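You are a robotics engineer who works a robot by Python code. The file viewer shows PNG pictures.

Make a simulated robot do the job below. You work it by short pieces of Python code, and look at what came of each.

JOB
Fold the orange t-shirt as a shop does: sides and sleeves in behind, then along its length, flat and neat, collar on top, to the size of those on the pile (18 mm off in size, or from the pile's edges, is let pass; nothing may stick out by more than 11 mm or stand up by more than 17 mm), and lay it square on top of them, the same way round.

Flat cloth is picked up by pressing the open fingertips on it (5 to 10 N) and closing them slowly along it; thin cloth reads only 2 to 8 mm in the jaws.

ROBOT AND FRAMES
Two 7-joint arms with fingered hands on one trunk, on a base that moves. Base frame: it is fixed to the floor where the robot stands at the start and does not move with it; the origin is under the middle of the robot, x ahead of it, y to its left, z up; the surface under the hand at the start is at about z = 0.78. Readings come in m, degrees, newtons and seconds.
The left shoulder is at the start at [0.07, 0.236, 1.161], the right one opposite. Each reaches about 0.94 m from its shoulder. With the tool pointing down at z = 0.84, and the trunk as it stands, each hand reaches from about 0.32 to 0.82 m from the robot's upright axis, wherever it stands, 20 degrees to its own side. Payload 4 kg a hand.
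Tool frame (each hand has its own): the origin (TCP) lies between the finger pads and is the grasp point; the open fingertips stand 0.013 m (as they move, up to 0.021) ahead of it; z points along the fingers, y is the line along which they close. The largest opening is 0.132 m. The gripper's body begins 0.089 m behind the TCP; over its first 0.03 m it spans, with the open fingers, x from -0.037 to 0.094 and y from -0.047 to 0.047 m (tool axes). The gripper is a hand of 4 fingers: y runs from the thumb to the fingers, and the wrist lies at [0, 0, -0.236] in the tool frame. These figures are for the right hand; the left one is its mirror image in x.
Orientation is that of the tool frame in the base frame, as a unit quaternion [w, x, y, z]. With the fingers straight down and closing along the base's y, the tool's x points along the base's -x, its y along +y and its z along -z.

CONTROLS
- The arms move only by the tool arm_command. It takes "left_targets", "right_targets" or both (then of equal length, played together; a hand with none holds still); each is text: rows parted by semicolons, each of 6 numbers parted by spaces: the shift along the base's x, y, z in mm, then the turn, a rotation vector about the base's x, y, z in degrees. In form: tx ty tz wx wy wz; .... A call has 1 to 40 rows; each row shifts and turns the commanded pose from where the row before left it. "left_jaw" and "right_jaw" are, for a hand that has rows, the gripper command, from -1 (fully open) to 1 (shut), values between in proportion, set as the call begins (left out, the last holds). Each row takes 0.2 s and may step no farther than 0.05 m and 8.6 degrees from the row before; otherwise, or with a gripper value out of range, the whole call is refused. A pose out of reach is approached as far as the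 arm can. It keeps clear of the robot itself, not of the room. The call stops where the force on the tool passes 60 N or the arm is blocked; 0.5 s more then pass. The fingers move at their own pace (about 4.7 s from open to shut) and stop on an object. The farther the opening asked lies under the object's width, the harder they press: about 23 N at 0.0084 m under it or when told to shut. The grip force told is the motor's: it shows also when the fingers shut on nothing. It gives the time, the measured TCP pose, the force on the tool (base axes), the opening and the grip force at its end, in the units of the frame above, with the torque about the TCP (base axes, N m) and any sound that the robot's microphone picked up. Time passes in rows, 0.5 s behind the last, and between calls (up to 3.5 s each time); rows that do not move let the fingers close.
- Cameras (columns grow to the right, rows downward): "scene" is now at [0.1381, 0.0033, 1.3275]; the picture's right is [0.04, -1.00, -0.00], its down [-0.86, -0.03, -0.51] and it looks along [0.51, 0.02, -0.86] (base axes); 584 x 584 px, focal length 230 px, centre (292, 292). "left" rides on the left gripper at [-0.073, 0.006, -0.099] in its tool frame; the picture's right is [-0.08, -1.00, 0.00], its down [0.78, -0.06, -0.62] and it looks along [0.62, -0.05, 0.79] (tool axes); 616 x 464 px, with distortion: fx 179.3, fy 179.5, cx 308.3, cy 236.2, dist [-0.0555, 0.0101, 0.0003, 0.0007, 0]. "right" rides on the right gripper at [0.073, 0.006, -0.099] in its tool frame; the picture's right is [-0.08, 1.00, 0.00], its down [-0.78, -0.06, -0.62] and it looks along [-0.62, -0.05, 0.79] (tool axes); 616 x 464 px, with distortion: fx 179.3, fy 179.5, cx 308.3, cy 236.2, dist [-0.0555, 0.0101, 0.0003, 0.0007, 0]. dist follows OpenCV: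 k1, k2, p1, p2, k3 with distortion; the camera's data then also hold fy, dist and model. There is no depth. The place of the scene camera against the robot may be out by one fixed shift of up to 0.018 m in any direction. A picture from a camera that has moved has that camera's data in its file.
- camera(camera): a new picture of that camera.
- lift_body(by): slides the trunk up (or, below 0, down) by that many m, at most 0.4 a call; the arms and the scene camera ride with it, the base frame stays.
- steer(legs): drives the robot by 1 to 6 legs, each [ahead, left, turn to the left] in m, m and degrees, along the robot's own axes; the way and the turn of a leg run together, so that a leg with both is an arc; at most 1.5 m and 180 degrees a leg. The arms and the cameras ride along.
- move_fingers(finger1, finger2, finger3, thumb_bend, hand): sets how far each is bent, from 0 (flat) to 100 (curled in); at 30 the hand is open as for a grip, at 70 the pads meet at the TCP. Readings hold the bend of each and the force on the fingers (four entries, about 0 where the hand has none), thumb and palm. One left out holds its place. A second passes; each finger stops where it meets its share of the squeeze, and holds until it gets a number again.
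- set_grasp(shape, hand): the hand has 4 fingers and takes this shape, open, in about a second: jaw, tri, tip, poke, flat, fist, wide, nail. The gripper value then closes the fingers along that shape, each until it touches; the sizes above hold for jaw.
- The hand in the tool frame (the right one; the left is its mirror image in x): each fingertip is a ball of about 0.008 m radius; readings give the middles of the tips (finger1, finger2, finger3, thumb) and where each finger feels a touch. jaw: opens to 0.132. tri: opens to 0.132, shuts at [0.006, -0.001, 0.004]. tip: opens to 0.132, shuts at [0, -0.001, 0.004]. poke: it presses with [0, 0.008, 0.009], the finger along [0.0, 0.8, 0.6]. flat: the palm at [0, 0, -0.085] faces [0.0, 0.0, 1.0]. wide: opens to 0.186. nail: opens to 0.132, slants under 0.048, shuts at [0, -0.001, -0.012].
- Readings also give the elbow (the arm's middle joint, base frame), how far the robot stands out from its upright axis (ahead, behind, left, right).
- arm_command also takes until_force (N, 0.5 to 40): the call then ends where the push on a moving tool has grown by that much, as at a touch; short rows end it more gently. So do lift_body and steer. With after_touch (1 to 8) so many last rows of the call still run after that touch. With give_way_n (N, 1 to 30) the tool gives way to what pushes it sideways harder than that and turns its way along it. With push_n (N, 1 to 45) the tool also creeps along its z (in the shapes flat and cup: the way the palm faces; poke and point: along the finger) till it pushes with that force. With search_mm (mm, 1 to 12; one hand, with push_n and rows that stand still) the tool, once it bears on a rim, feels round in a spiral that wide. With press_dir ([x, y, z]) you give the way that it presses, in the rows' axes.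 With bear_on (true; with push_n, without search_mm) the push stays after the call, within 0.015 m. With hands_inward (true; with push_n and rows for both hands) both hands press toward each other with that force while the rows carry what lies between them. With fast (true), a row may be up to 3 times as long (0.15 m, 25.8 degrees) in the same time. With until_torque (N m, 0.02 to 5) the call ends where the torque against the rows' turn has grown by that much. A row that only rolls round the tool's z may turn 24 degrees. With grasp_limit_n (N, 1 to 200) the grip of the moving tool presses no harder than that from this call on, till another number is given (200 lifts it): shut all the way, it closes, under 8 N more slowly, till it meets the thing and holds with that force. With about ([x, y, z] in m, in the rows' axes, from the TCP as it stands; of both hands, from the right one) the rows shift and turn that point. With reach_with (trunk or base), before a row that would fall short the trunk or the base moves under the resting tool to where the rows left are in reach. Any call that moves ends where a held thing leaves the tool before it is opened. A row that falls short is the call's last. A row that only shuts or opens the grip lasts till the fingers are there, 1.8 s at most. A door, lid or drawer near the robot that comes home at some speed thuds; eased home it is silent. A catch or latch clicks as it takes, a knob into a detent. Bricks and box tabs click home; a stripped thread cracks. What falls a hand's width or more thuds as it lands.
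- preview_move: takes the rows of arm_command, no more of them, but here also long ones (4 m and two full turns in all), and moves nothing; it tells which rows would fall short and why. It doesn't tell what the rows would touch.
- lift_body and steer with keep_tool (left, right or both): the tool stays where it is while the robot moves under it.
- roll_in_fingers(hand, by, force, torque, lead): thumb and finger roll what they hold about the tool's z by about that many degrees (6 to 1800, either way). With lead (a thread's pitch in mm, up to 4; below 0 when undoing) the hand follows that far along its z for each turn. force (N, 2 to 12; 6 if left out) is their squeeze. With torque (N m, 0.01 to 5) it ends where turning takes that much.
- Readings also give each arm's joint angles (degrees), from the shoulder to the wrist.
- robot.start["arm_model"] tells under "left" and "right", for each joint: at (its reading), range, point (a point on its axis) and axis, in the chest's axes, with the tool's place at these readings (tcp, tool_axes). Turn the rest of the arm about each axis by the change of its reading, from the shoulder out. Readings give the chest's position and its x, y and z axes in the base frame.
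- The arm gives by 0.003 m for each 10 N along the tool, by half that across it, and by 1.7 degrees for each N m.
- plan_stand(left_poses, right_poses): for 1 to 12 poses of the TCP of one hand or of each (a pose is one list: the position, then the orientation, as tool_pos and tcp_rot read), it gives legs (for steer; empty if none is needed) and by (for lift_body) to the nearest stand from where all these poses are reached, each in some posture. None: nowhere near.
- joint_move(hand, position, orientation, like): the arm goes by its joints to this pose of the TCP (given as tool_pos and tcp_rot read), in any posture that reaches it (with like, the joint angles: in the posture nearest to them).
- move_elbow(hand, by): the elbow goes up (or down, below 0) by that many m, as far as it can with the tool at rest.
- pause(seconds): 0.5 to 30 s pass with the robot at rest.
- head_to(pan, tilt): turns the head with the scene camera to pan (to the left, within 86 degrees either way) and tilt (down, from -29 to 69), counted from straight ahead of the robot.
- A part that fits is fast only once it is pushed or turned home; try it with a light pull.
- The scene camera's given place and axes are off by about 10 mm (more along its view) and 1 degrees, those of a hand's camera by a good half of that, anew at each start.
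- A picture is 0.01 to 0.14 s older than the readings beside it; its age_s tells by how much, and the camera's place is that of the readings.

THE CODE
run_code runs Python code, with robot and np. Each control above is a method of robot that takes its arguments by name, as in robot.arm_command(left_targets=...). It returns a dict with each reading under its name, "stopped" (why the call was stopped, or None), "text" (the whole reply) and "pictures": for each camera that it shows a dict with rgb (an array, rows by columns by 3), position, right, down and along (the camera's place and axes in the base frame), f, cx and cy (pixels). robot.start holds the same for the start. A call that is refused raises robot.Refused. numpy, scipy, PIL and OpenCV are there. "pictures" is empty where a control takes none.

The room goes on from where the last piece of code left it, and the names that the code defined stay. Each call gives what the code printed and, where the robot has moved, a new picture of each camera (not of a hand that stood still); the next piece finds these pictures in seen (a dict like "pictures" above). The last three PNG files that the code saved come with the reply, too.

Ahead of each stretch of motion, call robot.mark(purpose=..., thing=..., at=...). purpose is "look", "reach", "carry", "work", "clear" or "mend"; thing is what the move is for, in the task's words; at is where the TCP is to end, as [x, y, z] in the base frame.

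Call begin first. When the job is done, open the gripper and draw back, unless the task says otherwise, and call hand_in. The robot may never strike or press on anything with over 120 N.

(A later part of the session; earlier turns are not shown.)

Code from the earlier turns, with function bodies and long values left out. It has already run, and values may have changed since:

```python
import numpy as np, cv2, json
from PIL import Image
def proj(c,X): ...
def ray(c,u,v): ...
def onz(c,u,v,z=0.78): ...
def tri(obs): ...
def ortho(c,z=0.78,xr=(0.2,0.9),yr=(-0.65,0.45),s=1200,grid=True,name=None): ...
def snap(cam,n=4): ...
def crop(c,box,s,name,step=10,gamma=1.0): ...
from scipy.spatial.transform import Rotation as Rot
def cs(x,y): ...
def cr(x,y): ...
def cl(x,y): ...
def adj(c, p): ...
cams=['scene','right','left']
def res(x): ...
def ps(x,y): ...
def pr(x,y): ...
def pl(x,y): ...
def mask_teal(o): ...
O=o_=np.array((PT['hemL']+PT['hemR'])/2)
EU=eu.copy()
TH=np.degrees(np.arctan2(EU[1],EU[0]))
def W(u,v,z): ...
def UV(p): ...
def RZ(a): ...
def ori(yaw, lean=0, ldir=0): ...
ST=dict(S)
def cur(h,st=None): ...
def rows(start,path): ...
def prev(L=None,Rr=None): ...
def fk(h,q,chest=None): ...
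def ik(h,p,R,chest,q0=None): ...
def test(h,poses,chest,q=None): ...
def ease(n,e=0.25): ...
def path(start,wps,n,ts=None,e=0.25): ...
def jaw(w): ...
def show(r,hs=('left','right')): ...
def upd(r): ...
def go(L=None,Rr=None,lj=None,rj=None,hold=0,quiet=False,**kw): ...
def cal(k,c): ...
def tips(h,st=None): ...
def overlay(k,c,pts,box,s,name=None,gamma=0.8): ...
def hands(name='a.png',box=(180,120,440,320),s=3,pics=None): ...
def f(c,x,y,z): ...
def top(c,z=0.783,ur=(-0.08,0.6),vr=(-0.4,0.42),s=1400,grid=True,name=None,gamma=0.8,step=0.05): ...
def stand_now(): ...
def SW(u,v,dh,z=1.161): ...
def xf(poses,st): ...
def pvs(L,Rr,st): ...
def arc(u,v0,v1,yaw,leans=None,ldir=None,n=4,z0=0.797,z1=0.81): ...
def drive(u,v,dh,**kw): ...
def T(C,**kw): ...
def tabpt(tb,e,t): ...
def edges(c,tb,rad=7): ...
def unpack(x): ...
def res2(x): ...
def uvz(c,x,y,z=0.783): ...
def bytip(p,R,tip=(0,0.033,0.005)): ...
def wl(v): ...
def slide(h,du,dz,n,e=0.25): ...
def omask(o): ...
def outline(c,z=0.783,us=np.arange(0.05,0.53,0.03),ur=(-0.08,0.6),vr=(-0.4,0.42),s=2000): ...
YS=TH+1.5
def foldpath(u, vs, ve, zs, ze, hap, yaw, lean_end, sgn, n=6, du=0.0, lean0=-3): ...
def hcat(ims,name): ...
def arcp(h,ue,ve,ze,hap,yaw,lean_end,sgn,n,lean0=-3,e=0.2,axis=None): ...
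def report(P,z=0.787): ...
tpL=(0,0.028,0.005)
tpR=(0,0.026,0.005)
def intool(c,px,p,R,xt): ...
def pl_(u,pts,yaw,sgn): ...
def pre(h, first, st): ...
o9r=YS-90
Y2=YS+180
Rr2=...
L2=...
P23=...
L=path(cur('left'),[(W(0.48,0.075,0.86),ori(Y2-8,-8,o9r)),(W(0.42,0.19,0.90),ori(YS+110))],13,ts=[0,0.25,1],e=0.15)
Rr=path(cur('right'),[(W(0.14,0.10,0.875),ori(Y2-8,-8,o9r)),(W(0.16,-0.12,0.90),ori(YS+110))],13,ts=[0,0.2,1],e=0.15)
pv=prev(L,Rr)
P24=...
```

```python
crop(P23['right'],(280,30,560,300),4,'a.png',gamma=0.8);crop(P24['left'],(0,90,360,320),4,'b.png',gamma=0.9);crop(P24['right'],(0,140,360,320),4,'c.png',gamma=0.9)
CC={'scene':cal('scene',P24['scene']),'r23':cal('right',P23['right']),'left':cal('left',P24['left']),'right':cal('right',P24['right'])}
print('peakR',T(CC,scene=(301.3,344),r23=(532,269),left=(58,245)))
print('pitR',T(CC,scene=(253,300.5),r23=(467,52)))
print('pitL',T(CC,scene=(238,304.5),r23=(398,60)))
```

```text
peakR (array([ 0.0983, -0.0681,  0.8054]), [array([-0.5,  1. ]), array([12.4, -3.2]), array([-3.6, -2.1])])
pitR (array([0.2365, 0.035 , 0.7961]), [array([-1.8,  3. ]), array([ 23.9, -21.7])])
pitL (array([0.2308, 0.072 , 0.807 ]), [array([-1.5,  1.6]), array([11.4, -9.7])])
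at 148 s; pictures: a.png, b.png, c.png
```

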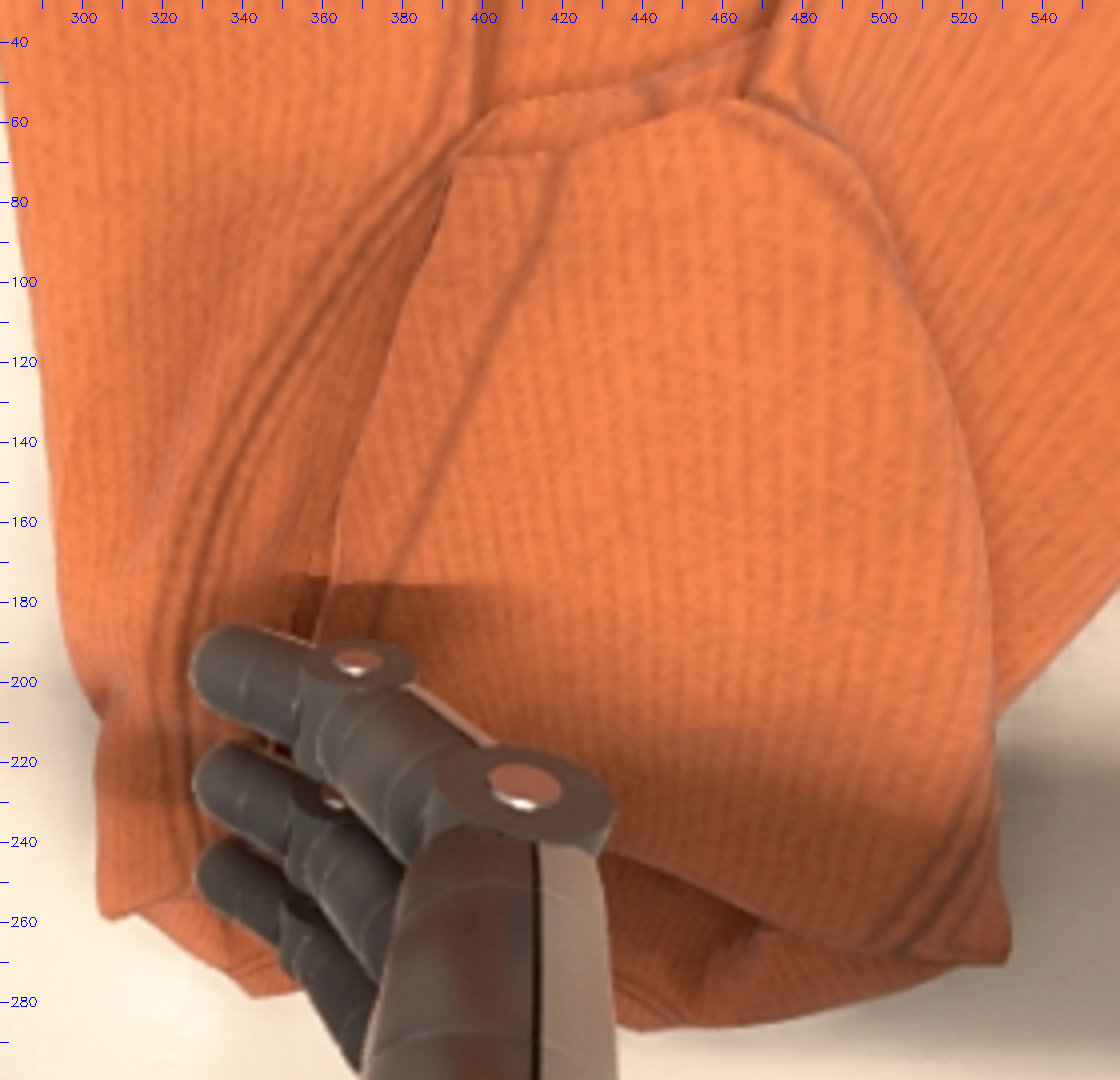

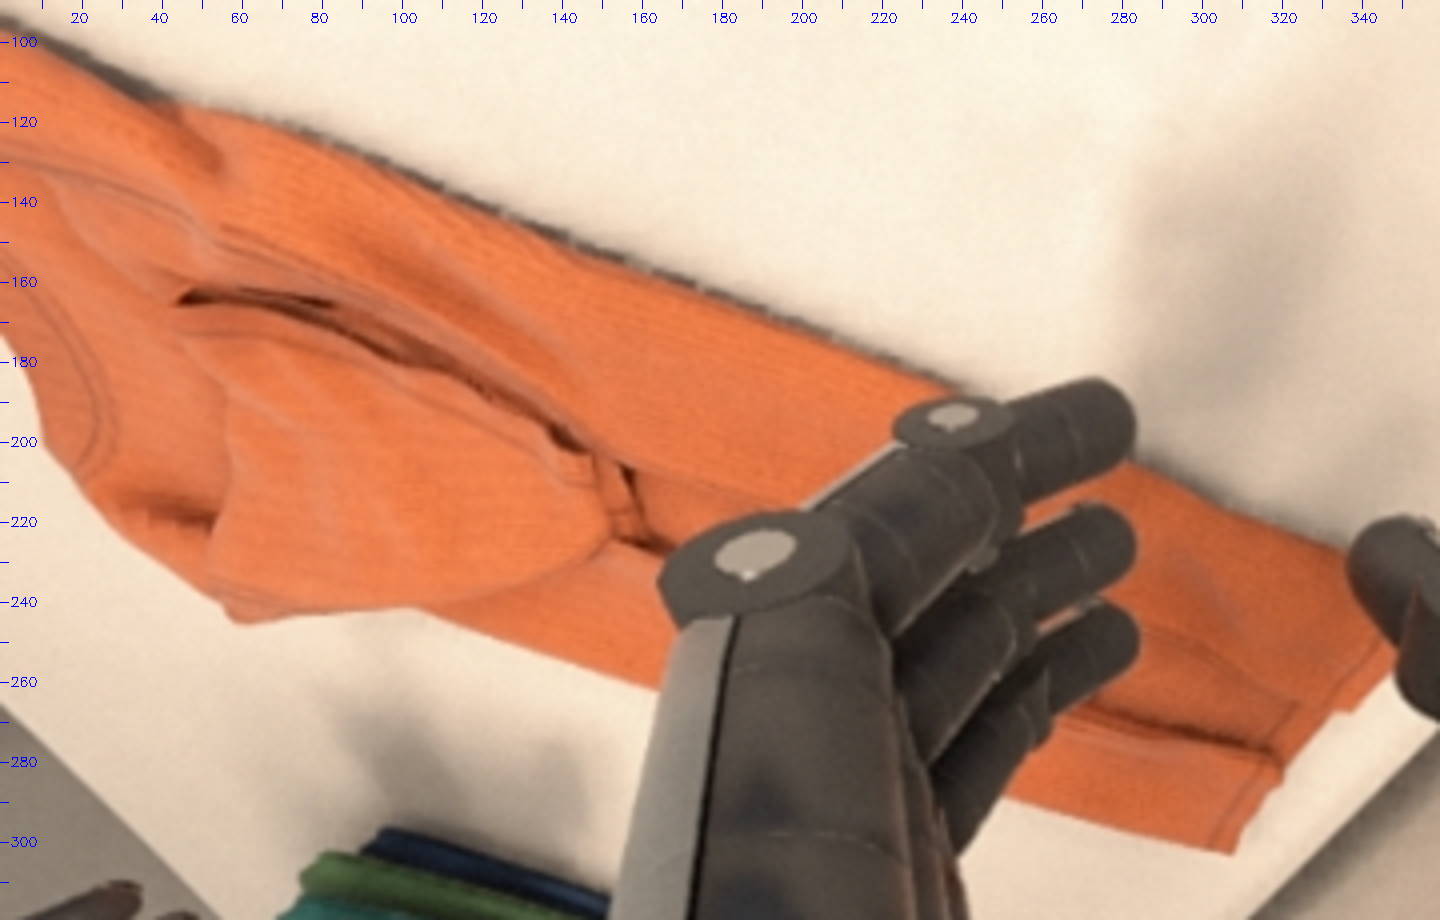

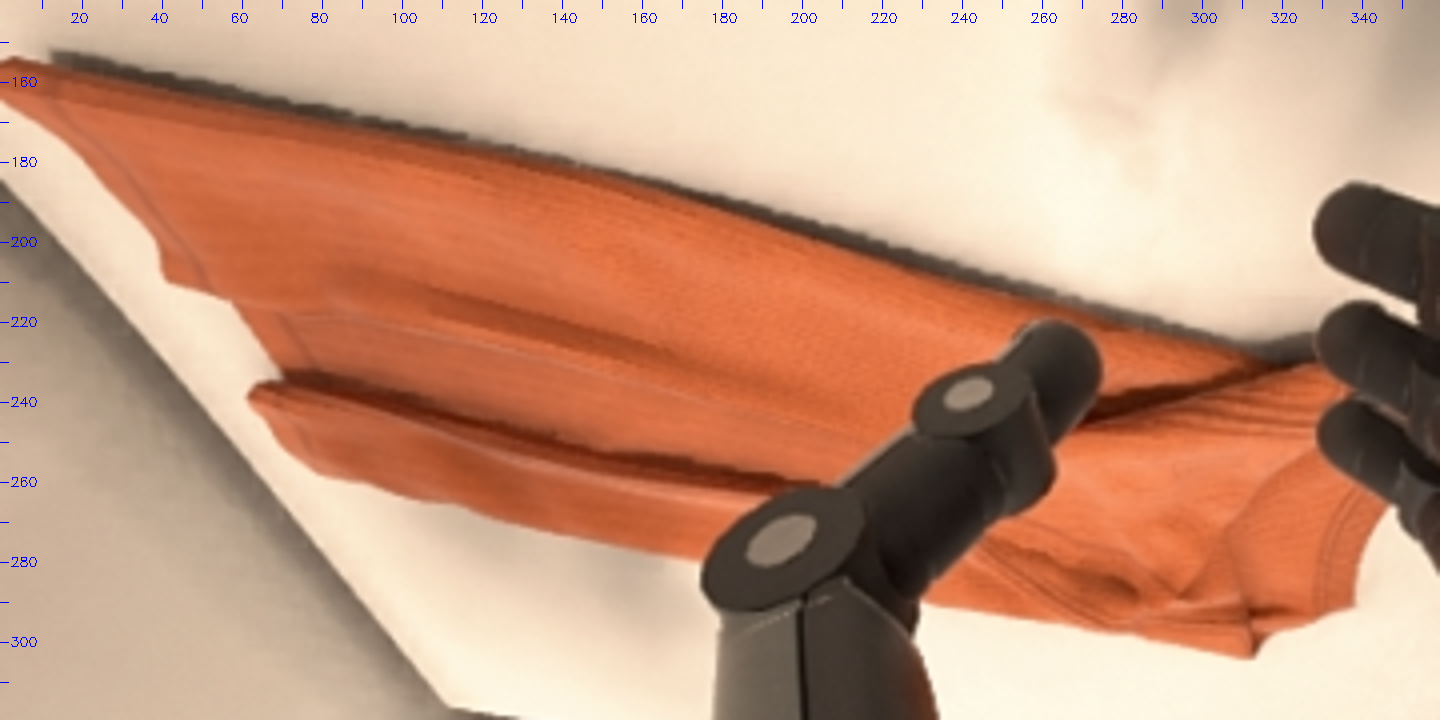

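```python
Rb=ori(YS+78)
Rr=path(cur('right'),[(W(0.13,-0.055,0.855),Rb),(W(0.121,-0.040,0.808),Rb)],10,ts=[0,0.66,1])
R2=[(W(0.121-0.008*t,-0.040+0.032*t,0.8045),Rb) for t in np.r_[0.05,ease(6)*0.95+0.05]]
R3=path(R2[-1],[(W(0.113,-0.009,0.845),Rb),(W(0.2,-0.10,0.90),ori(YS+90))],9,ts=[0,0.35,1])
pv=prev(None,Rr+R2+R3);print(pv['text'][:200])
if pv['text'].startswith('every'):
    robot.mark(purpose='mend',thing='smooth the right shoulder in',at=list(map(float,R2[-1][0])))
    r=go(None,Rr+R2,None,jaw(0.014))
    P25={k:snap(k,2) for k in cams};top(cal('scene',P25['scene']),z=0.79,name='b.png')
    r=go(None,R3,None,jaw(0.038))
    P26={k:snap(k,4) for k in cams};top(cal('scene',P26['scene']),z=0.787,name='c.png');report(P26);crop(P26['left'],(0,90,360,320),4,'a.png',gamma=0.9)
```

```text
every row is in reach
right fingertips at the last pose, as now bent (base frame): [[0.495, -0.129, 0.894], [0.498, -0.106, 0.894], [0.502, -0.084, 0.894], [0.556, -0.115, 0.897]]
t 152.2 stopped: None
  left [0.7905 0.1389 0.8998] uv [0.419  0.1899] F [-0.1, -0.2, -0.1] w 0.036 g 0.0 ff [0.1, 0.0, 0.0, 0.1, 0.0, 0.0] q [ 125   46 -132  100  -70   20   -5]
  right [ 0.4558 -0.0053  0.8047] uv [ 0.1129 -0.0079] F [0.8, -0.4, 0.6] w 0.0152 g 0.1 ff [0.1, 0.0, 0.0, 0.1, 0.0, 0.0] q [ 102   -6 -108  121  -68    1   32]
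t 155.8 stopped: None
  left [0.7906 0.1392 0.8997] uv [0.4191 0.1902] F [-0.2, -0.2, -0.1] w 0.036 g 0.1 ff [0.1, 0.0, 0.0, 0.0, 0.1, 0.1] q [ 125   46 -132  100  -70   20   -5]
  right [ 0.5263 -0.1101  0.9   ] uv [ 0.1998 -0.0996] F [0.3, -0.2, 0.0] w 0.0383 g 0.0 ff [0.0, 0.1, 0.1, 0.1, 0.0, 0.0] q [ 114   13 -105  118  -71   16   -1]
scene
[[ 0.05   0.08   0.11   0.14   0.17   0.2    0.23   0.26   0.29   0.32   0.35   0.38   0.41   0.44   0.47   0.5    0.53 ]
 [ 0.044  0.136  0.138  0.134  0.139  0.138  0.138  0.138  0.139  0.139  0.139  0.14   0.139  0.137  0.134  0.134  0.13 ]
 [-0.026 -0.048 -0.048 -0.043 -0.046 -0.048 -0.051 -0.052 -0.055 -0.057 -0.057 -0.058 -0.058 -0.056 -0.054 -0.136 -0.052]]
right
[[ 0.08   0.11   0.14   0.17   0.2    0.23   0.26   0.29   0.32   0.35   0.38   0.41   0.44   0.47   0.5    0.53 ]
 [ 0.215  0.153  0.149  0.15   0.151  0.152  0.15   0.149  0.15   0.151  0.151  0.282  0.405  0.096  0.142  0.132]
 [ 0.091 -0.015 -0.04  -0.041 -0.044 -0.046 -0.049 -0.051 -0.054 -0.055 -0.054 -0.054 -0.052 -0.05  -0.049 -0.04 ]]
left
[[ 0.05   0.08   0.11   0.14   0.17   0.2    0.23   0.26   0.29   0.32   0.38   0.41   0.44   0.47   0.5    0.53 ]
 [ 0.     0.064  0.128  0.134  0.138  0.138  0.138  0.138  0.138  0.138  0.113  0.138  0.136  0.136  0.128  0.11 ]
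 [-0.045 -0.063 -0.054 -0.046 -0.053 -0.057 -0.06  -0.019  0.06   0.097  0.098 -0.183 -0.066 -0.068 -0.066 -0.064]]
at 156 s; pictures: scene, right, b.png, c.png, a.png
```

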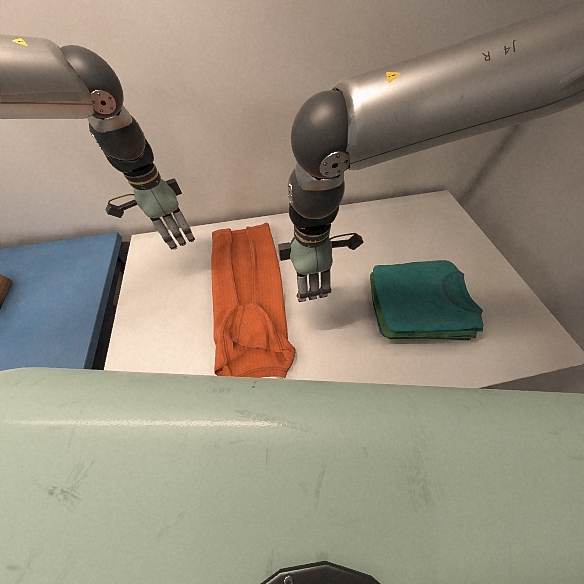

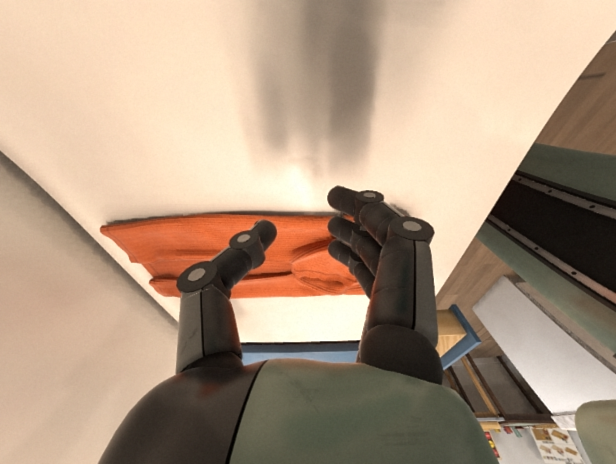

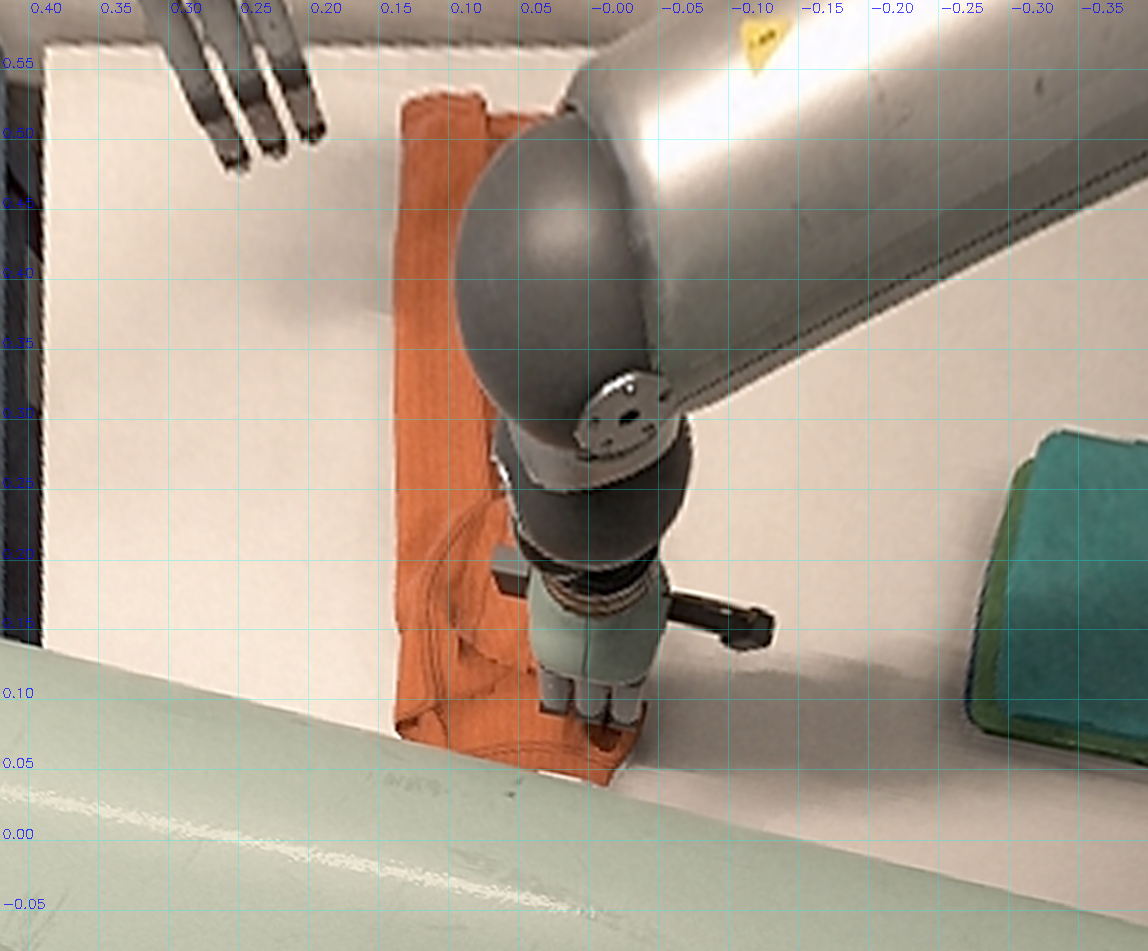

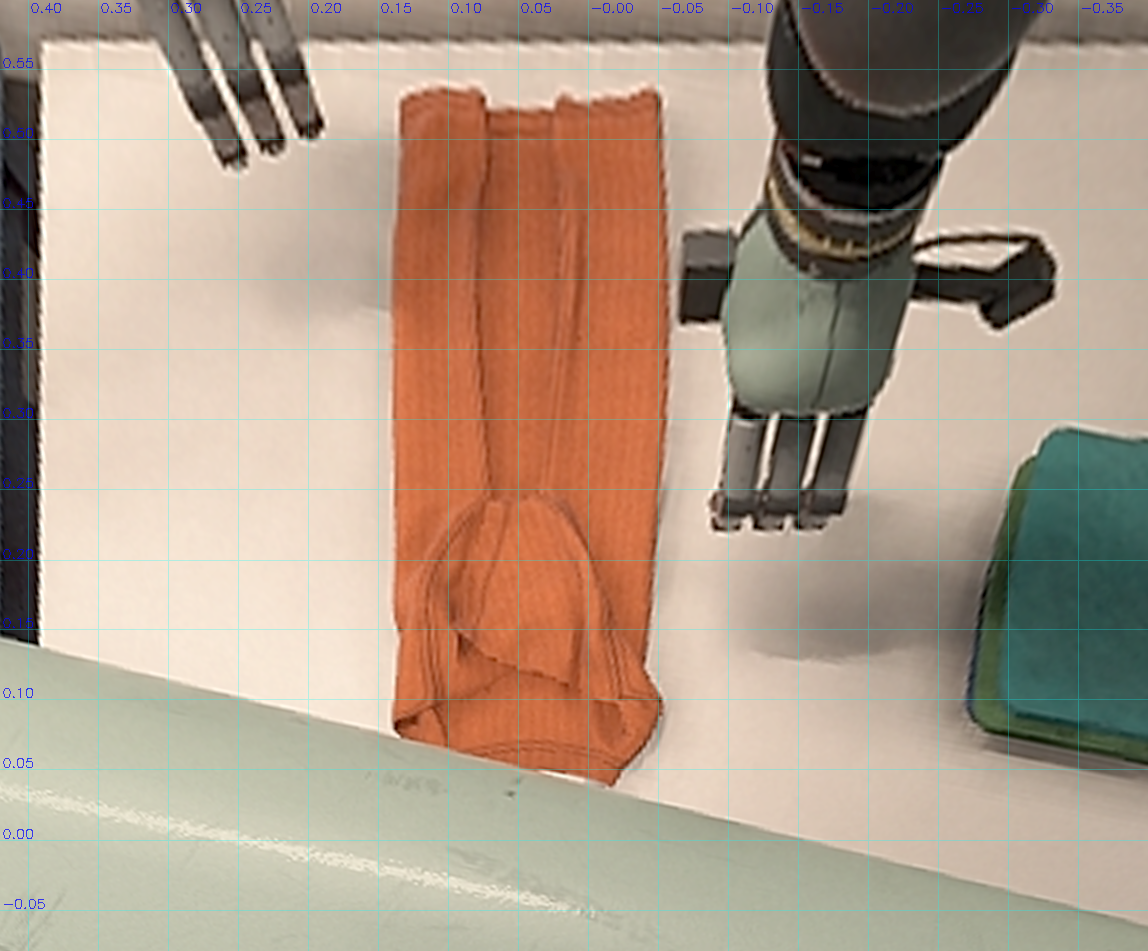

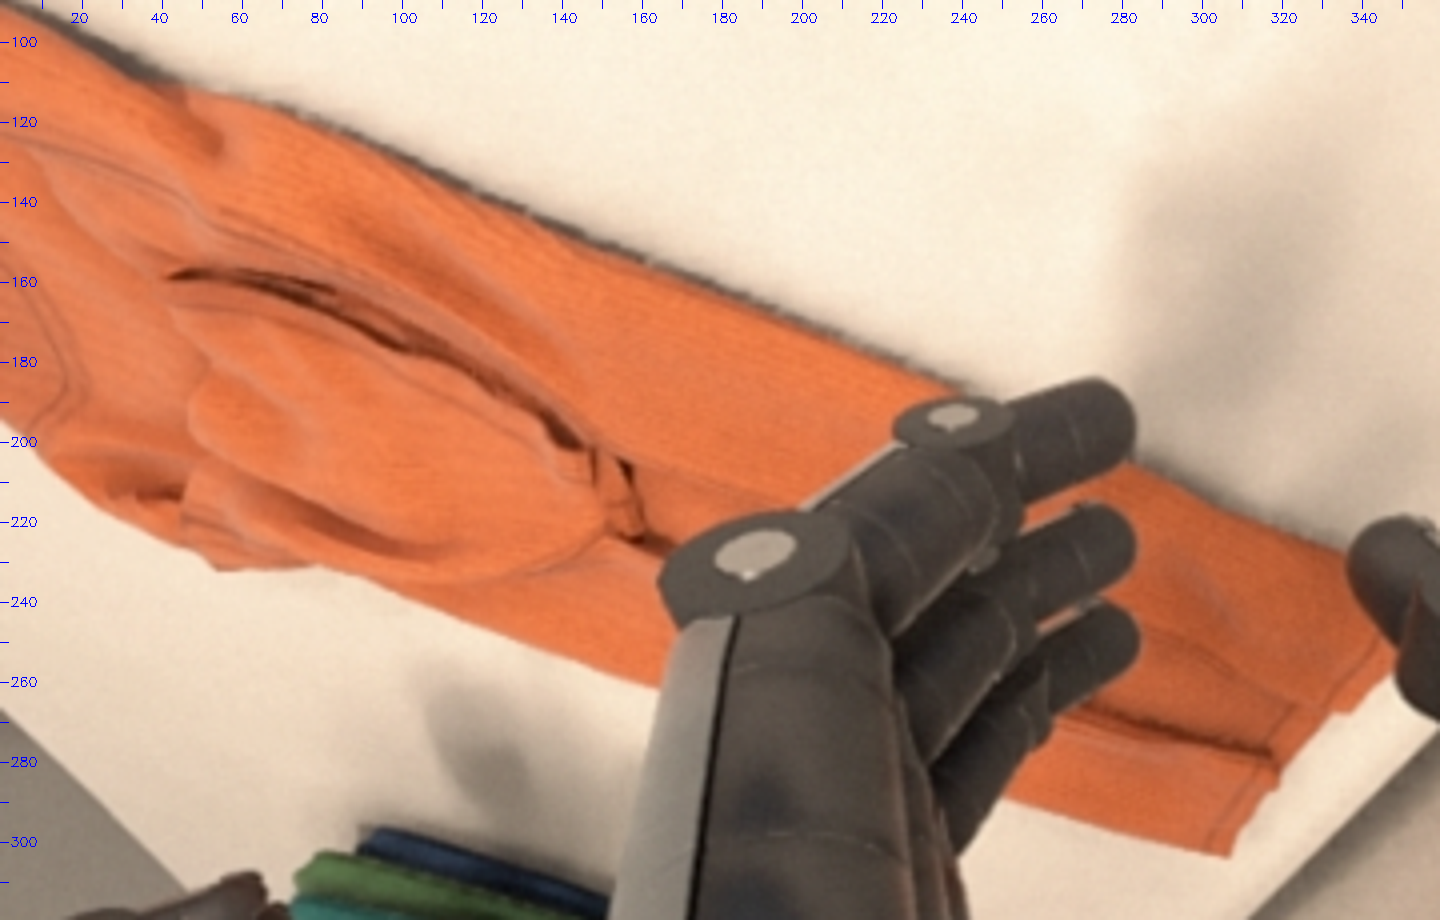

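```python
Rb=ori(YS+90)
L=path(cur('left'),[(W(0.21,0.12,0.86),Rb),(W(0.19,0.110,0.805),Rb)],13,ts=[0,0.72,1])
Rr=path(cur('right'),[(W(0.188,-0.022,0.86),Rb),(W(0.185,-0.014,0.806),Rb)],13,ts=[0,0.66,1])
pv=prev(L,Rr);print(pv['text'][:300])
if pv['text'].startswith('every'):
    robot.mark(purpose='mend',thing='smooth the chest out to the width of the pile',at=list(map(float,W(0.185,-0.04,0.803))))
    r=go(L,Rr,jaw(0.05),jaw(0.05))
    r=go([],None,hold=6,push_n=4,bear_on=True)
    s=cur('right');u0,v0=UV(s[0])
    r=go(None,[(W(u0,v0-0.024*t,0.8035),Rb) for t in np.r_[0.03,ease(6)*0.97+0.03]])
    P27={k:snap(k,3) for k in cams};top(cal('scene',P27['scene']),z=0.787,name='c.png');report(P27)
```

```text
every row is in reach
left fingertips at the last pose, as now bent (base frame): [[0.529, 0.125, 0.8], [0.526, 0.102, 0.8], [0.522, 0.079, 0.8], [0.579, 0.094, 0.801]]
right fingertips at the last pose, as now bent (base frame): [[0.496, -0.042, 0.8], [0.499, -0.02, 0.8], [0.502, 0.003, 0.8], [0.55
t 158.8 stopped: None
  left [0.5511 0.0987 0.8051] uv [0.1896 0.1105] F [0.0, -0.1, 0.1] w 0.0488 g 0.1 ff [0.0, 0.1, 0.1, 0.0, 0.1, 0.1] q [ 111   41 -125  141  -65   -6   20]
  right [ 0.5255 -0.0233  0.8057] uv [ 0.1846 -0.0141] F [0.9, 0.0, 0.6] w 0.0495 g 0.1 ff [0.0, 0.1, 0.0, 0.0, 0.0, 0.0] q [ 104   -3 -110  110  -66    5    6]
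t 160.4 stopped: None
  left [0.551  0.0981 0.7995] uv [0.1896 0.1099] F [0.0, 0.3, 2.2] w 0.0492 g 0.1 ff [0.1, 0.1, 0.0, 0.0, 0.0, 0.0] q [ 110   41 -126  140  -65   -6   19]
  right [ 0.5254 -0.0235  0.8058] uv [ 0.1846 -0.0143] F [1.0, 0.0, 0.5] w 0.0495 g 0.0 ff [0.1, 0.0, 0.0, 0.0, 0.0, 0.0] q [ 104   -3 -110  110  -66    5    6]
t 162.3 stopped: None
  left [0.5508 0.0981 0.799 ] uv [0.1894 0.1098] F [0.2, 0.3, 4.1] w 0.0512 g 0.1 ff [0.0, 0.0, 0.1, 0.0, 0.0, 0.0] q [ 110   41 -126  140  -64   -6   19]
  right [ 0.5217 -0.0473  0.8033] uv [ 0.1849 -0.0384] F [0.7, 0.5, 0.5] w 0.0495 g 0.1 ff [0.0, 0.2, 0.1, 0.0, 0.0, 0.1] q [ 104    0 -111  113  -66    4    5]
scene
[[ 0.05   0.08   0.11   0.14   0.17   0.2    0.23   0.26   0.29   0.32   0.35   0.38   0.41   0.44   0.47   0.5    0.53 ]
 [ 0.046  0.137  0.138  0.135  0.084  0.12   0.096  0.077  0.098  0.128  0.134  0.14   0.148  0.136  0.134  0.134  0.189]
 [-0.03  -0.053 -0.057 -0.039 -0.035 -0.039 -0.003  0.023 -0.004 -0.005  0.005  0.004  0.009  0.005 -0.005  0.008  0.015]]
right
[[ 0.05   0.08   0.11   0.14   0.17   0.2    0.23   0.26   0.29   0.32   0.35   0.38   0.41   0.44   0.47   0.5    0.53 ]
 [ 0.014 -0.024  0.299  0.138  0.149  0.152  0.13   0.264  0.291  0.32   0.399  0.42   0.155  0.156  0.153  0.42   0.42 ]
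 [-0.027 -0.049 -0.042  0.024 -0.047 -0.046 -0.051 -0.053 -0.055 -0.055 -0.055 -0.054 -0.052 -0.051 -0.037 -0.014  0.021]]
left
[[ 0.05   0.08   0.11   0.14   0.17   0.2    0.23   0.26   0.29   0.32   0.35   0.38   0.41   0.44   0.47   0.5    0.53 ]
 [ 0.103  0.138  0.136  0.136  0.138  0.138  0.137  0.138  0.138  0.138  0.138  0.138  0.138  0.12   0.099  0.077  0.015]
 [ 0.072 -0.392 -0.146 -0.047 -0.057 -0.064 -0.075 -0.139 -0.06  -0.382 -0.4   -0.023 -0.066 -0.07  -0.072 -0.073 -0.072]]
at 163 s; pictures: scene, right, left, c.png
```

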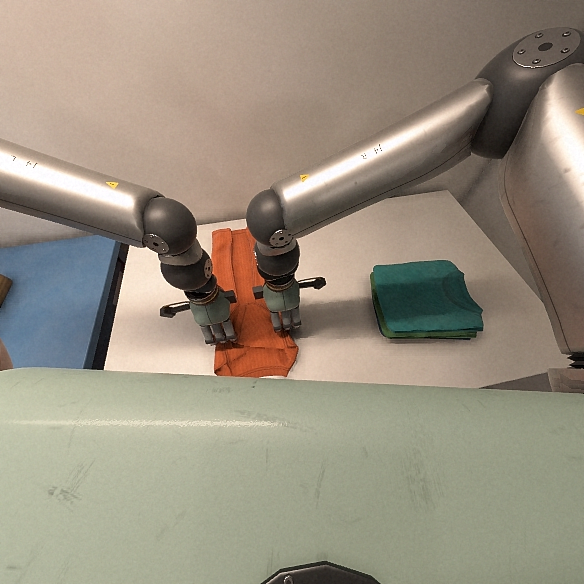

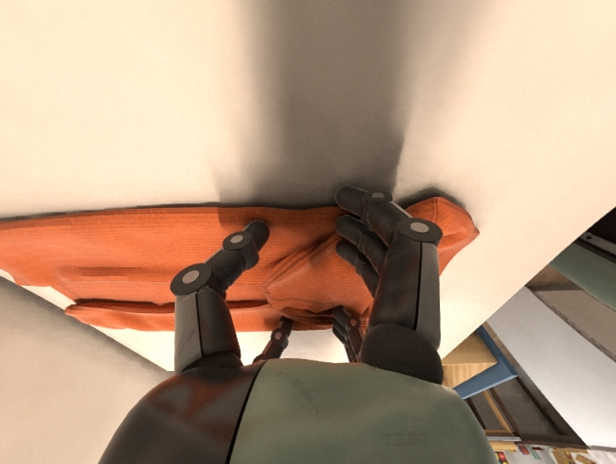

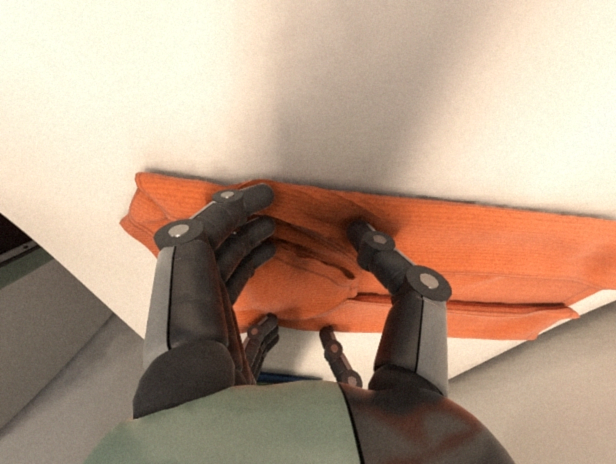

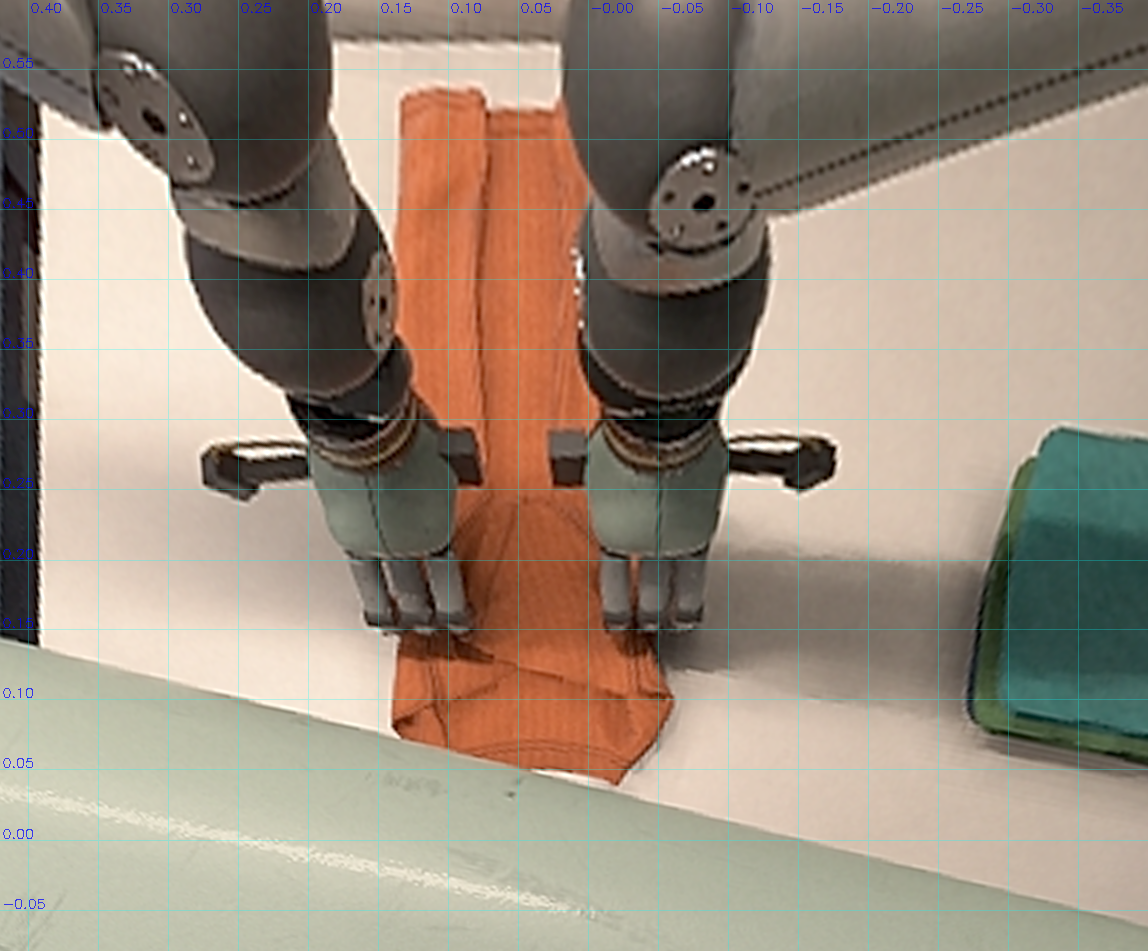

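```python
YF=TH+90
st=SW(-0.178,0.025,0)
Rh=ori(YF,-5,TH)
pl0=(W(0.505,0.108,0.855),Rh);pr0=(W(0.505,-0.024,0.855),Rh)
low=lambda p:(p[0]+np.r_[EU*0.007,-0.06],p[1])
print(pvs([pl0,low(pl0)],[pr0,low(pr0)],st))
tl=xf([pl0],st)[0];tr=xf([pr0],st)[0];print(UV(tl[0]),UV(tr[0]))
L=path(cur('left'),[(W(0.195,0.11,0.85),Rb),(W(0.34,0.10,0.88),Rb)],9,ts=[0,0.3,1])
Rr=path(cur('right'),[(W(0.19,-0.039,0.85),Rb),(W(0.33,-0.05,0.88),Rb)],9,ts=[0,0.3,1])
robot.mark(purpose='reach',thing='hem of the orange t-shirt',at=list(map(float,W(0.511,-0.024,0.797))))
r=go(L,Rr,jaw(0.044),jaw(0.044))
r=drive(-0.178,0.025,0)
P28={k:snap(k,3) for k in cams}
L=path(cur('left'),[pl0],11);Rr=path(cur('right'),[pr0],11)
pv=prev(L+[low(pl0)],Rr+[low(pr0)]);print(pv['text'][:400])
if pv['text'].startswith('every'):
    r=go(L,Rr)
    P29={k:snap(k,3) for k in cams};top(cal('scene',P29['scene']),z=0.787,name='c.png')
    hcat([top(cal(k,P29[k]),z=0.786,ur=(0.36,0.6),vr=(-0.09,0.17),s=2800,step=0.02) for k in ('left','right')],'a.png');print(outline(cal('scene',P29['scene']),z=0.787).round(3).T)
```

```text
left hand would fall short: row 1, 2 (row 1: the arm would meet the other arm; short by 0.064 m and 3.0 degrees; another posture of the arm reaches the last pose; with reach_with the robot looks for a place from which the rows are in reach)
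right hand would fall short: row 2 (row 2: joint 3 at its end (1 is at the shoulder); short by 0.061 m and 0.0 degrees; another posture of the arm reaches the last pose; with reach_with the robot looks for a place from which the rows are in reach)
[ 0.4933 -0.0856] [ 0.4597 -0.2133]
t 167.0 stopped: stopped in row 3 (right hand): the held thing left the tool; the commanded pose is now the measured one
  left [0.5551 0.0975 0.8403] uv [0.1938 0.1099] F [0.0, -0.3, -0.2] w 0.0429 g 0.1 ff [0.0, 0.1, 0.0, 0.1, 0.0, 0.0] q [ 116   43 -122  142  -67    1   20]
  right [ 0.5248 -0.0481  0.8415] uv [ 0.1881 -0.0387] F [0.4, 0.1, 0.3] w 0.0432 g 0.0 ff [0.0, 0.1, 0.0, 0.0, 0.0, 0.0] q [ 108    1 -108  114  -67   10    6]
t 168.4 stopped: None
  left [0.5451 0.2062 0.8412] uv [0.1658 0.2155] F [-0.1, -0.3, 0.0] w 0.0436 g 0.0 ff [0.0, 0.0, 0.0, 0.1, 0.1, 0.1] q [ 116   43 -122  143  -67    1   20]
  right [0.5528 0.0578 0.8418] uv [0.1981 0.0704] F [0.6, 0.1, -0.1] w 0.0439 g 0.1 ff [0.0, 0.1, 0.0, 0.0, 0.1, 0.1] q [ 108    1 -108  114  -67   10    6]
base [0.1809, 0.0733, -9.1] [-0.171  0.024] 0.5
left hand would fall short: row 9, 10, 11, 12 (row 9: the arm would meet the other arm; short by 0.025 m and 1.0 degrees; another posture of the arm reaches the last pose; with reach_with the robot looks for a place from which the rows are in reach)
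right hand would fall short: row 12 (row 12: joint 3 at its end (1 is at the shoulder); short by 0.051 m and 0.0 degrees; another posture of the arm r
at 168 s; pictures: scene, right, left
```

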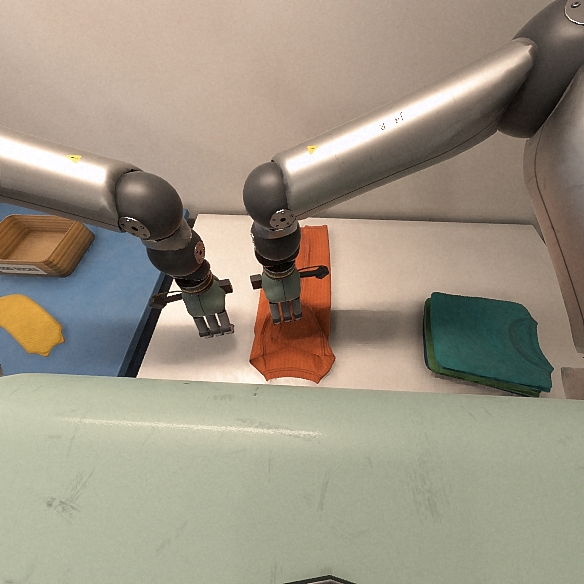

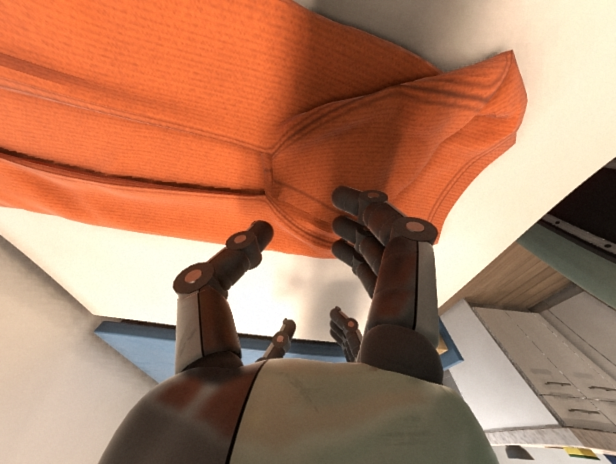

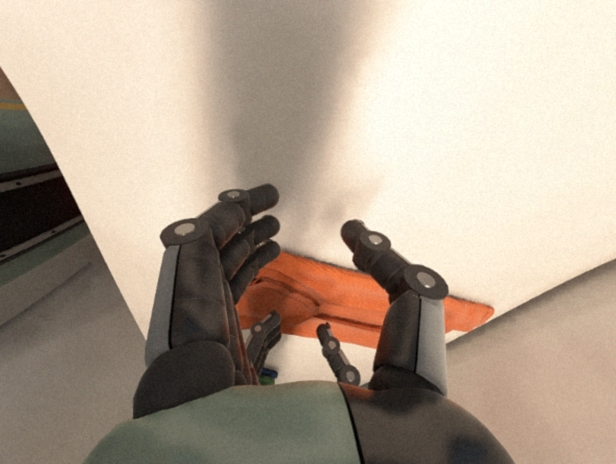

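```python
S=snap('scene',4)
Image.fromarray(cv2.resize(S['rgb'],None,fx=2,fy=2,interpolation=cv2.INTER_CUBIC)).save('s.png')
top(cal('scene',S),z=0.787,ur=(-0.08,0.6),vr=(-0.6,0.3),s=1300,name='t.png')
for k in ST: 
    if k not in('pictures','text'): print(k,ST[k])
```

```text
stopped None
time 168.4
left_tool_pos [0.5451, 0.2062, 0.8412]
left_tcp_rot [-0.002, 0.745, -0.667, -0.001]
left_force [-0.1, -0.3, 0.0]
left_wrist_torque [0.06, -0.02, -0.02]
left_gripper_width 0.0436
left_finger_force 0.0
left_shape jaw
left_bend [57.0, 57.0, 57.0, 57.0]
left_finger forces [0.0, 0.0, 0.0, 0.1, 0.1, 0.1]
left_fingertips [[-0.0235, 0.029, 0.0059], [0.0, 0.0297, 0.0056], [0.0232, 0.0296, 0.0048], [0.0004, -0.031, 0.003]]
left_joint angles [115.9, 42.8, -122.0, 142.6, -67.2, 0.8, 20.5]
left_elbow [0.571, 0.464, 1.266]
right_tool_pos [0.5528, 0.0578, 0.8418]
right_tcp_rot [0.001, 0.745, -0.667, 0.001]
right_force [0.6, 0.1, -0.1]
right_wrist_torque [-0.01, 0.09, 0.0]
right_gripper_width 0.0439
right_finger_force 0.1
right_shape jaw
right_bend [57.0, 57.0, 57.0, 57.0]
right_finger forces [0.0, 0.1, 0.0, 0.0, 0.1, 0.1]
right_fingertips [[0.0228, 0.0295, 0.0049], [0.0009, 0.0301, 0.0046], [-0.0229, 0.029, 0.0052], [0.0, -0.031, 0.0037]]
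right_joint angles [107.9, 1.3, -107.9, 113.6, -67.3, 9.5, 5.5]
right_elbow [0.5421, -0.2049, 1.2601]
trunk travel left (down, up) [-0.641, 0.299]
robot x, y, heading [0.1809, 0.0733, -9.1]
stands out [0.48, 0.29, 0.53, 0.3]
chest position [0.1819, 0.0705, 1.1614]
chest axes [[0.9864, -0.1643, -0.0032], [0.1643, 0.9864, 0.0003], [0.0031, -0.0008, 1.0]]
head pan, tilt [2.3, 59.3]
arm_model {'left': {'at': [145.47, 34.31, -124.91, 118.41, -68.89, 38.34, -102.41], 'range': [[-66.0, 170.0], [-23.0, 147.0], [-147.0, 147.0], [2.0, 144.0], [-84.0, 84.0], [-115.0, 115.0], [-172.0, 172.0]], 'point': [[0.0666, 0.1623, 0.0005], [0.0666, 0.2356, 0.0005], [0.1152, 0.2943, 0.0715], [0.2516, 0.4101, 0.2391], [0.394, 0.1735, 0.1824], [0.4421, 0.1837, 0.1213], [0.4427, 0.1834, 0.0663]], 'axis': [[0.0, -1.0, 0.0001], [-0.8255, 0.0, 0.5644], [-0.4662, -0.5637, -0.6818], [0.4949, 0.4726, -0.7292], [-0.759, -0.1735, -0.6276], [-0.2165, 0.9762, -0.0081], [-0.0109, 0.0058, 0.9999]], 'slides': [False, False, False, False, False, False, False], 'tcp': [0.4447, 0.1823, -0.115], 'tool_axes': [[-0.9999, -0.0017, -0.0109], [-0.0017, 1.0, -0.0059], [0.0109, -0.0058, -0.9999]]}, 'right': {'at': [151.71, 37.16, -127.4, 119.53, -72.07, 42.79, 72.6], 'range': [[-66.0, 170.0], [-23.0, 147.0], [-147.0, 147.0], [2.0, 144.0], [-84.0, 84.0], [-115.0, 115.0], [-172.0, 172.0]], 'point': [[0.0666, -0.1622, 0.0005], [0.0666, -0.2354, 0.0005], [0.1057, -0.2984, 0.0737], [0.221, -0.4254, 0.249], [0.3769, -0.1943, 0.2066], [0.4279, -0.21, 0.149], [0.4278, -0.21, 0.094]], 'axis': [[0.0, -1.0, 0.0001], [0.882, 0.0, -0.4713], [0.3756, -0.604, 0.7029], [-0.5278, 0.4841, 0.6979], [0.7023, -0.2135, 0.6791], [0.2921, 0.9564, -0.0014], [-0.0006, -0.0012, -1.0]], 'slides': [False, False, False, False, False, False, False], 'tcp':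 [0.4277, -0.2102, -0.0874], 'tool_axes': [[-1.0, -0.0073, 0.0006], [-0.0073, 1.0, -0.0012], [-0.0006, -0.0012, -1.0]]}}
left joints allow a turn about the tool's z of [190.0, -150.0]
right joints allow a turn about the tool's z of [170.0, -190.0]
left_mean force [-0.03, 0.0, 0.83]
right_mean force [0.91, 0.06, 0.58]
left_touch [None, [0.002, 0.0057, 0.015], None, None]
right_touch [None, [-0.0007, 0.0064, 0.0149], None, None]
left_still pressing with 4
stopped in row 3 (right hand) the held thing left the tool; the commanded pose is now the measured one
at 168 s; pictures: s.png, t.png
```

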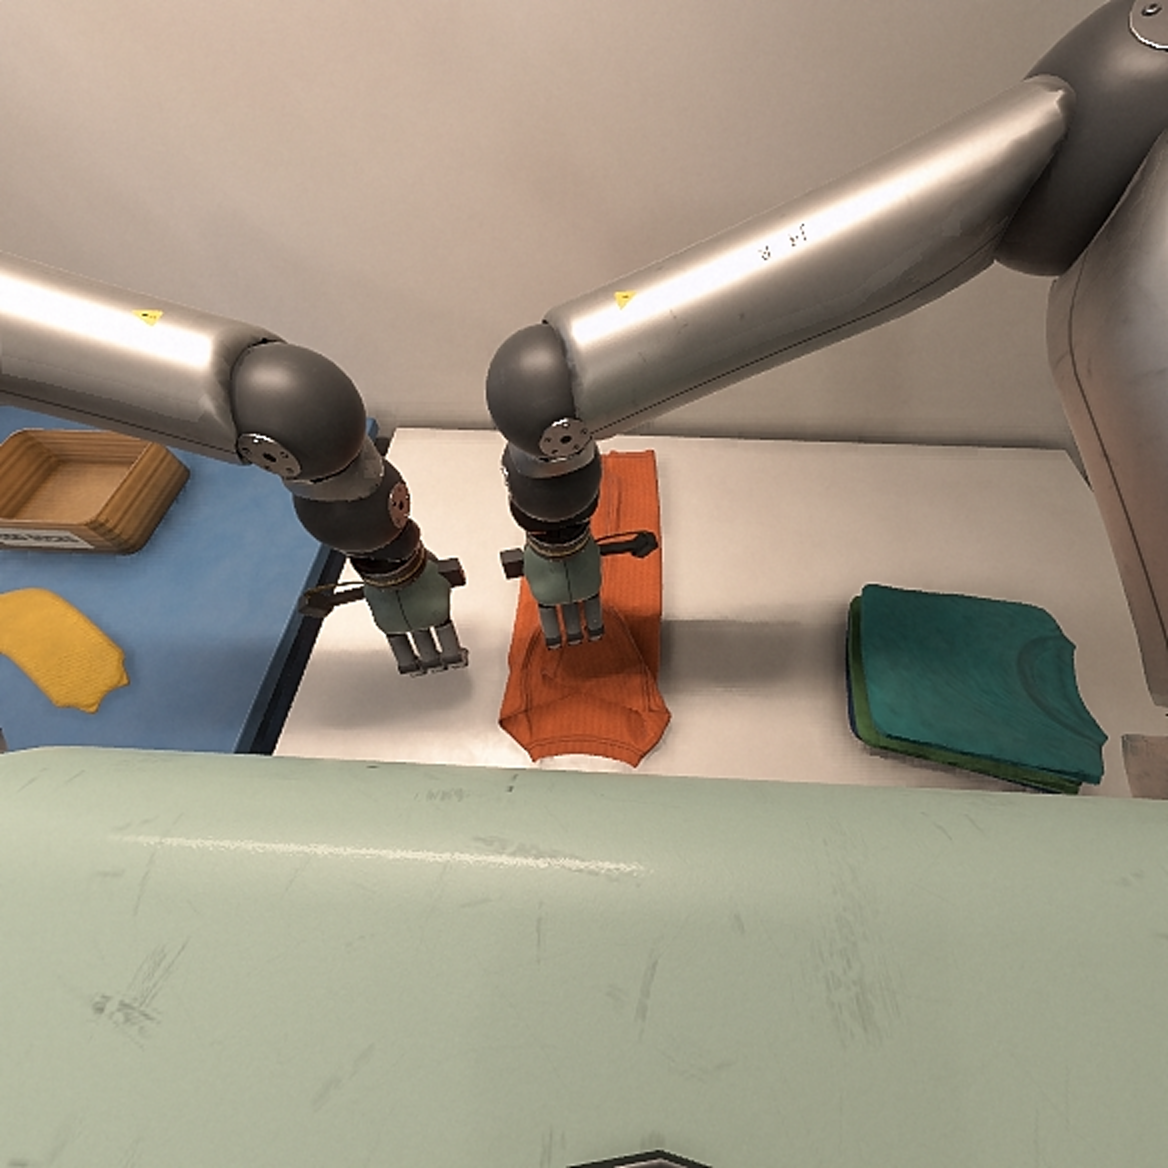

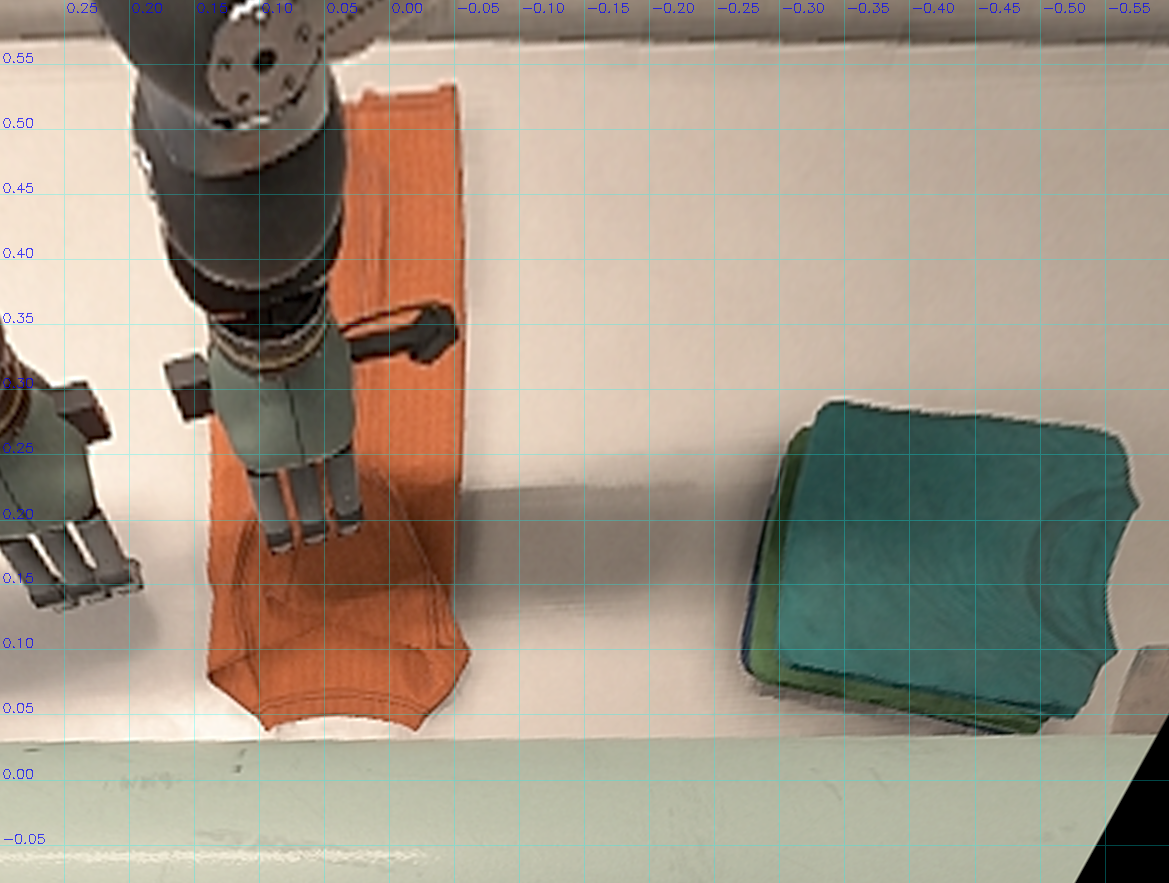

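```python
def ori2(yaw,back=0,out=0,side=1,ax=None):
    # back: fingers point toward the robot (wrist farther); out: wrist leans outward
    ax=TH if ax is None else ax
    R=ori(yaw,-back,ax)
    e=np.array([np.cos(np.radians(ax)),np.sin(np.radians(ax)),0])
    return Rot.from_rotvec(e*np.radians(-out*side))*R
print(ori2(YF,3,5,1).apply([0,0,-0.236]), UV(ori2(YF,3,5,1).apply([0,0,-0.236])[:2]+O))
def short(r): return r['text'].split('\nleft fingertips')[0].split('\nright fingertips')[0][:420]
for sep,out,back,uu in [(0.15,3,3,0.508),(0.15,5,3,0.508),(0.15,4,0,0.505),(0.144,6,2,0.505),(0.156,2,2,0.505)]:
    RL=ori2(YF,back,out,1);RR=ori2(YF,back,out,-1)
    L=path(cur('left'),[(W(0.36,0.04+sep/2+0.025,0.865),RL),(W(uu,0.04+sep/2,0.84),RL),(W(uu,0.04+sep/2,0.797),RL)],13)
    Rr=path(cur('right'),[(W(0.38,0.04-sep/2+0.01,0.865),RR),(W(uu,0.04-sep/2,0.84),RR),(W(uu,0.04-sep/2,0.797),RR)],13)
    print(sep,out,back,uu,short(prev(L,Rr)));print()
```

```text
[0.0156 0.0182 0.2348] [0.0124 0.0205]
0.15 3 3 0.508 every row is in reach

0.15 5 3 0.508 every row is in reach

0.15 4 0 0.505 every row is in reach

0.144 6 2 0.505 every row is in reach

0.156 2 2 0.505 every row is in reach
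at 168 s; pictures: scene
```

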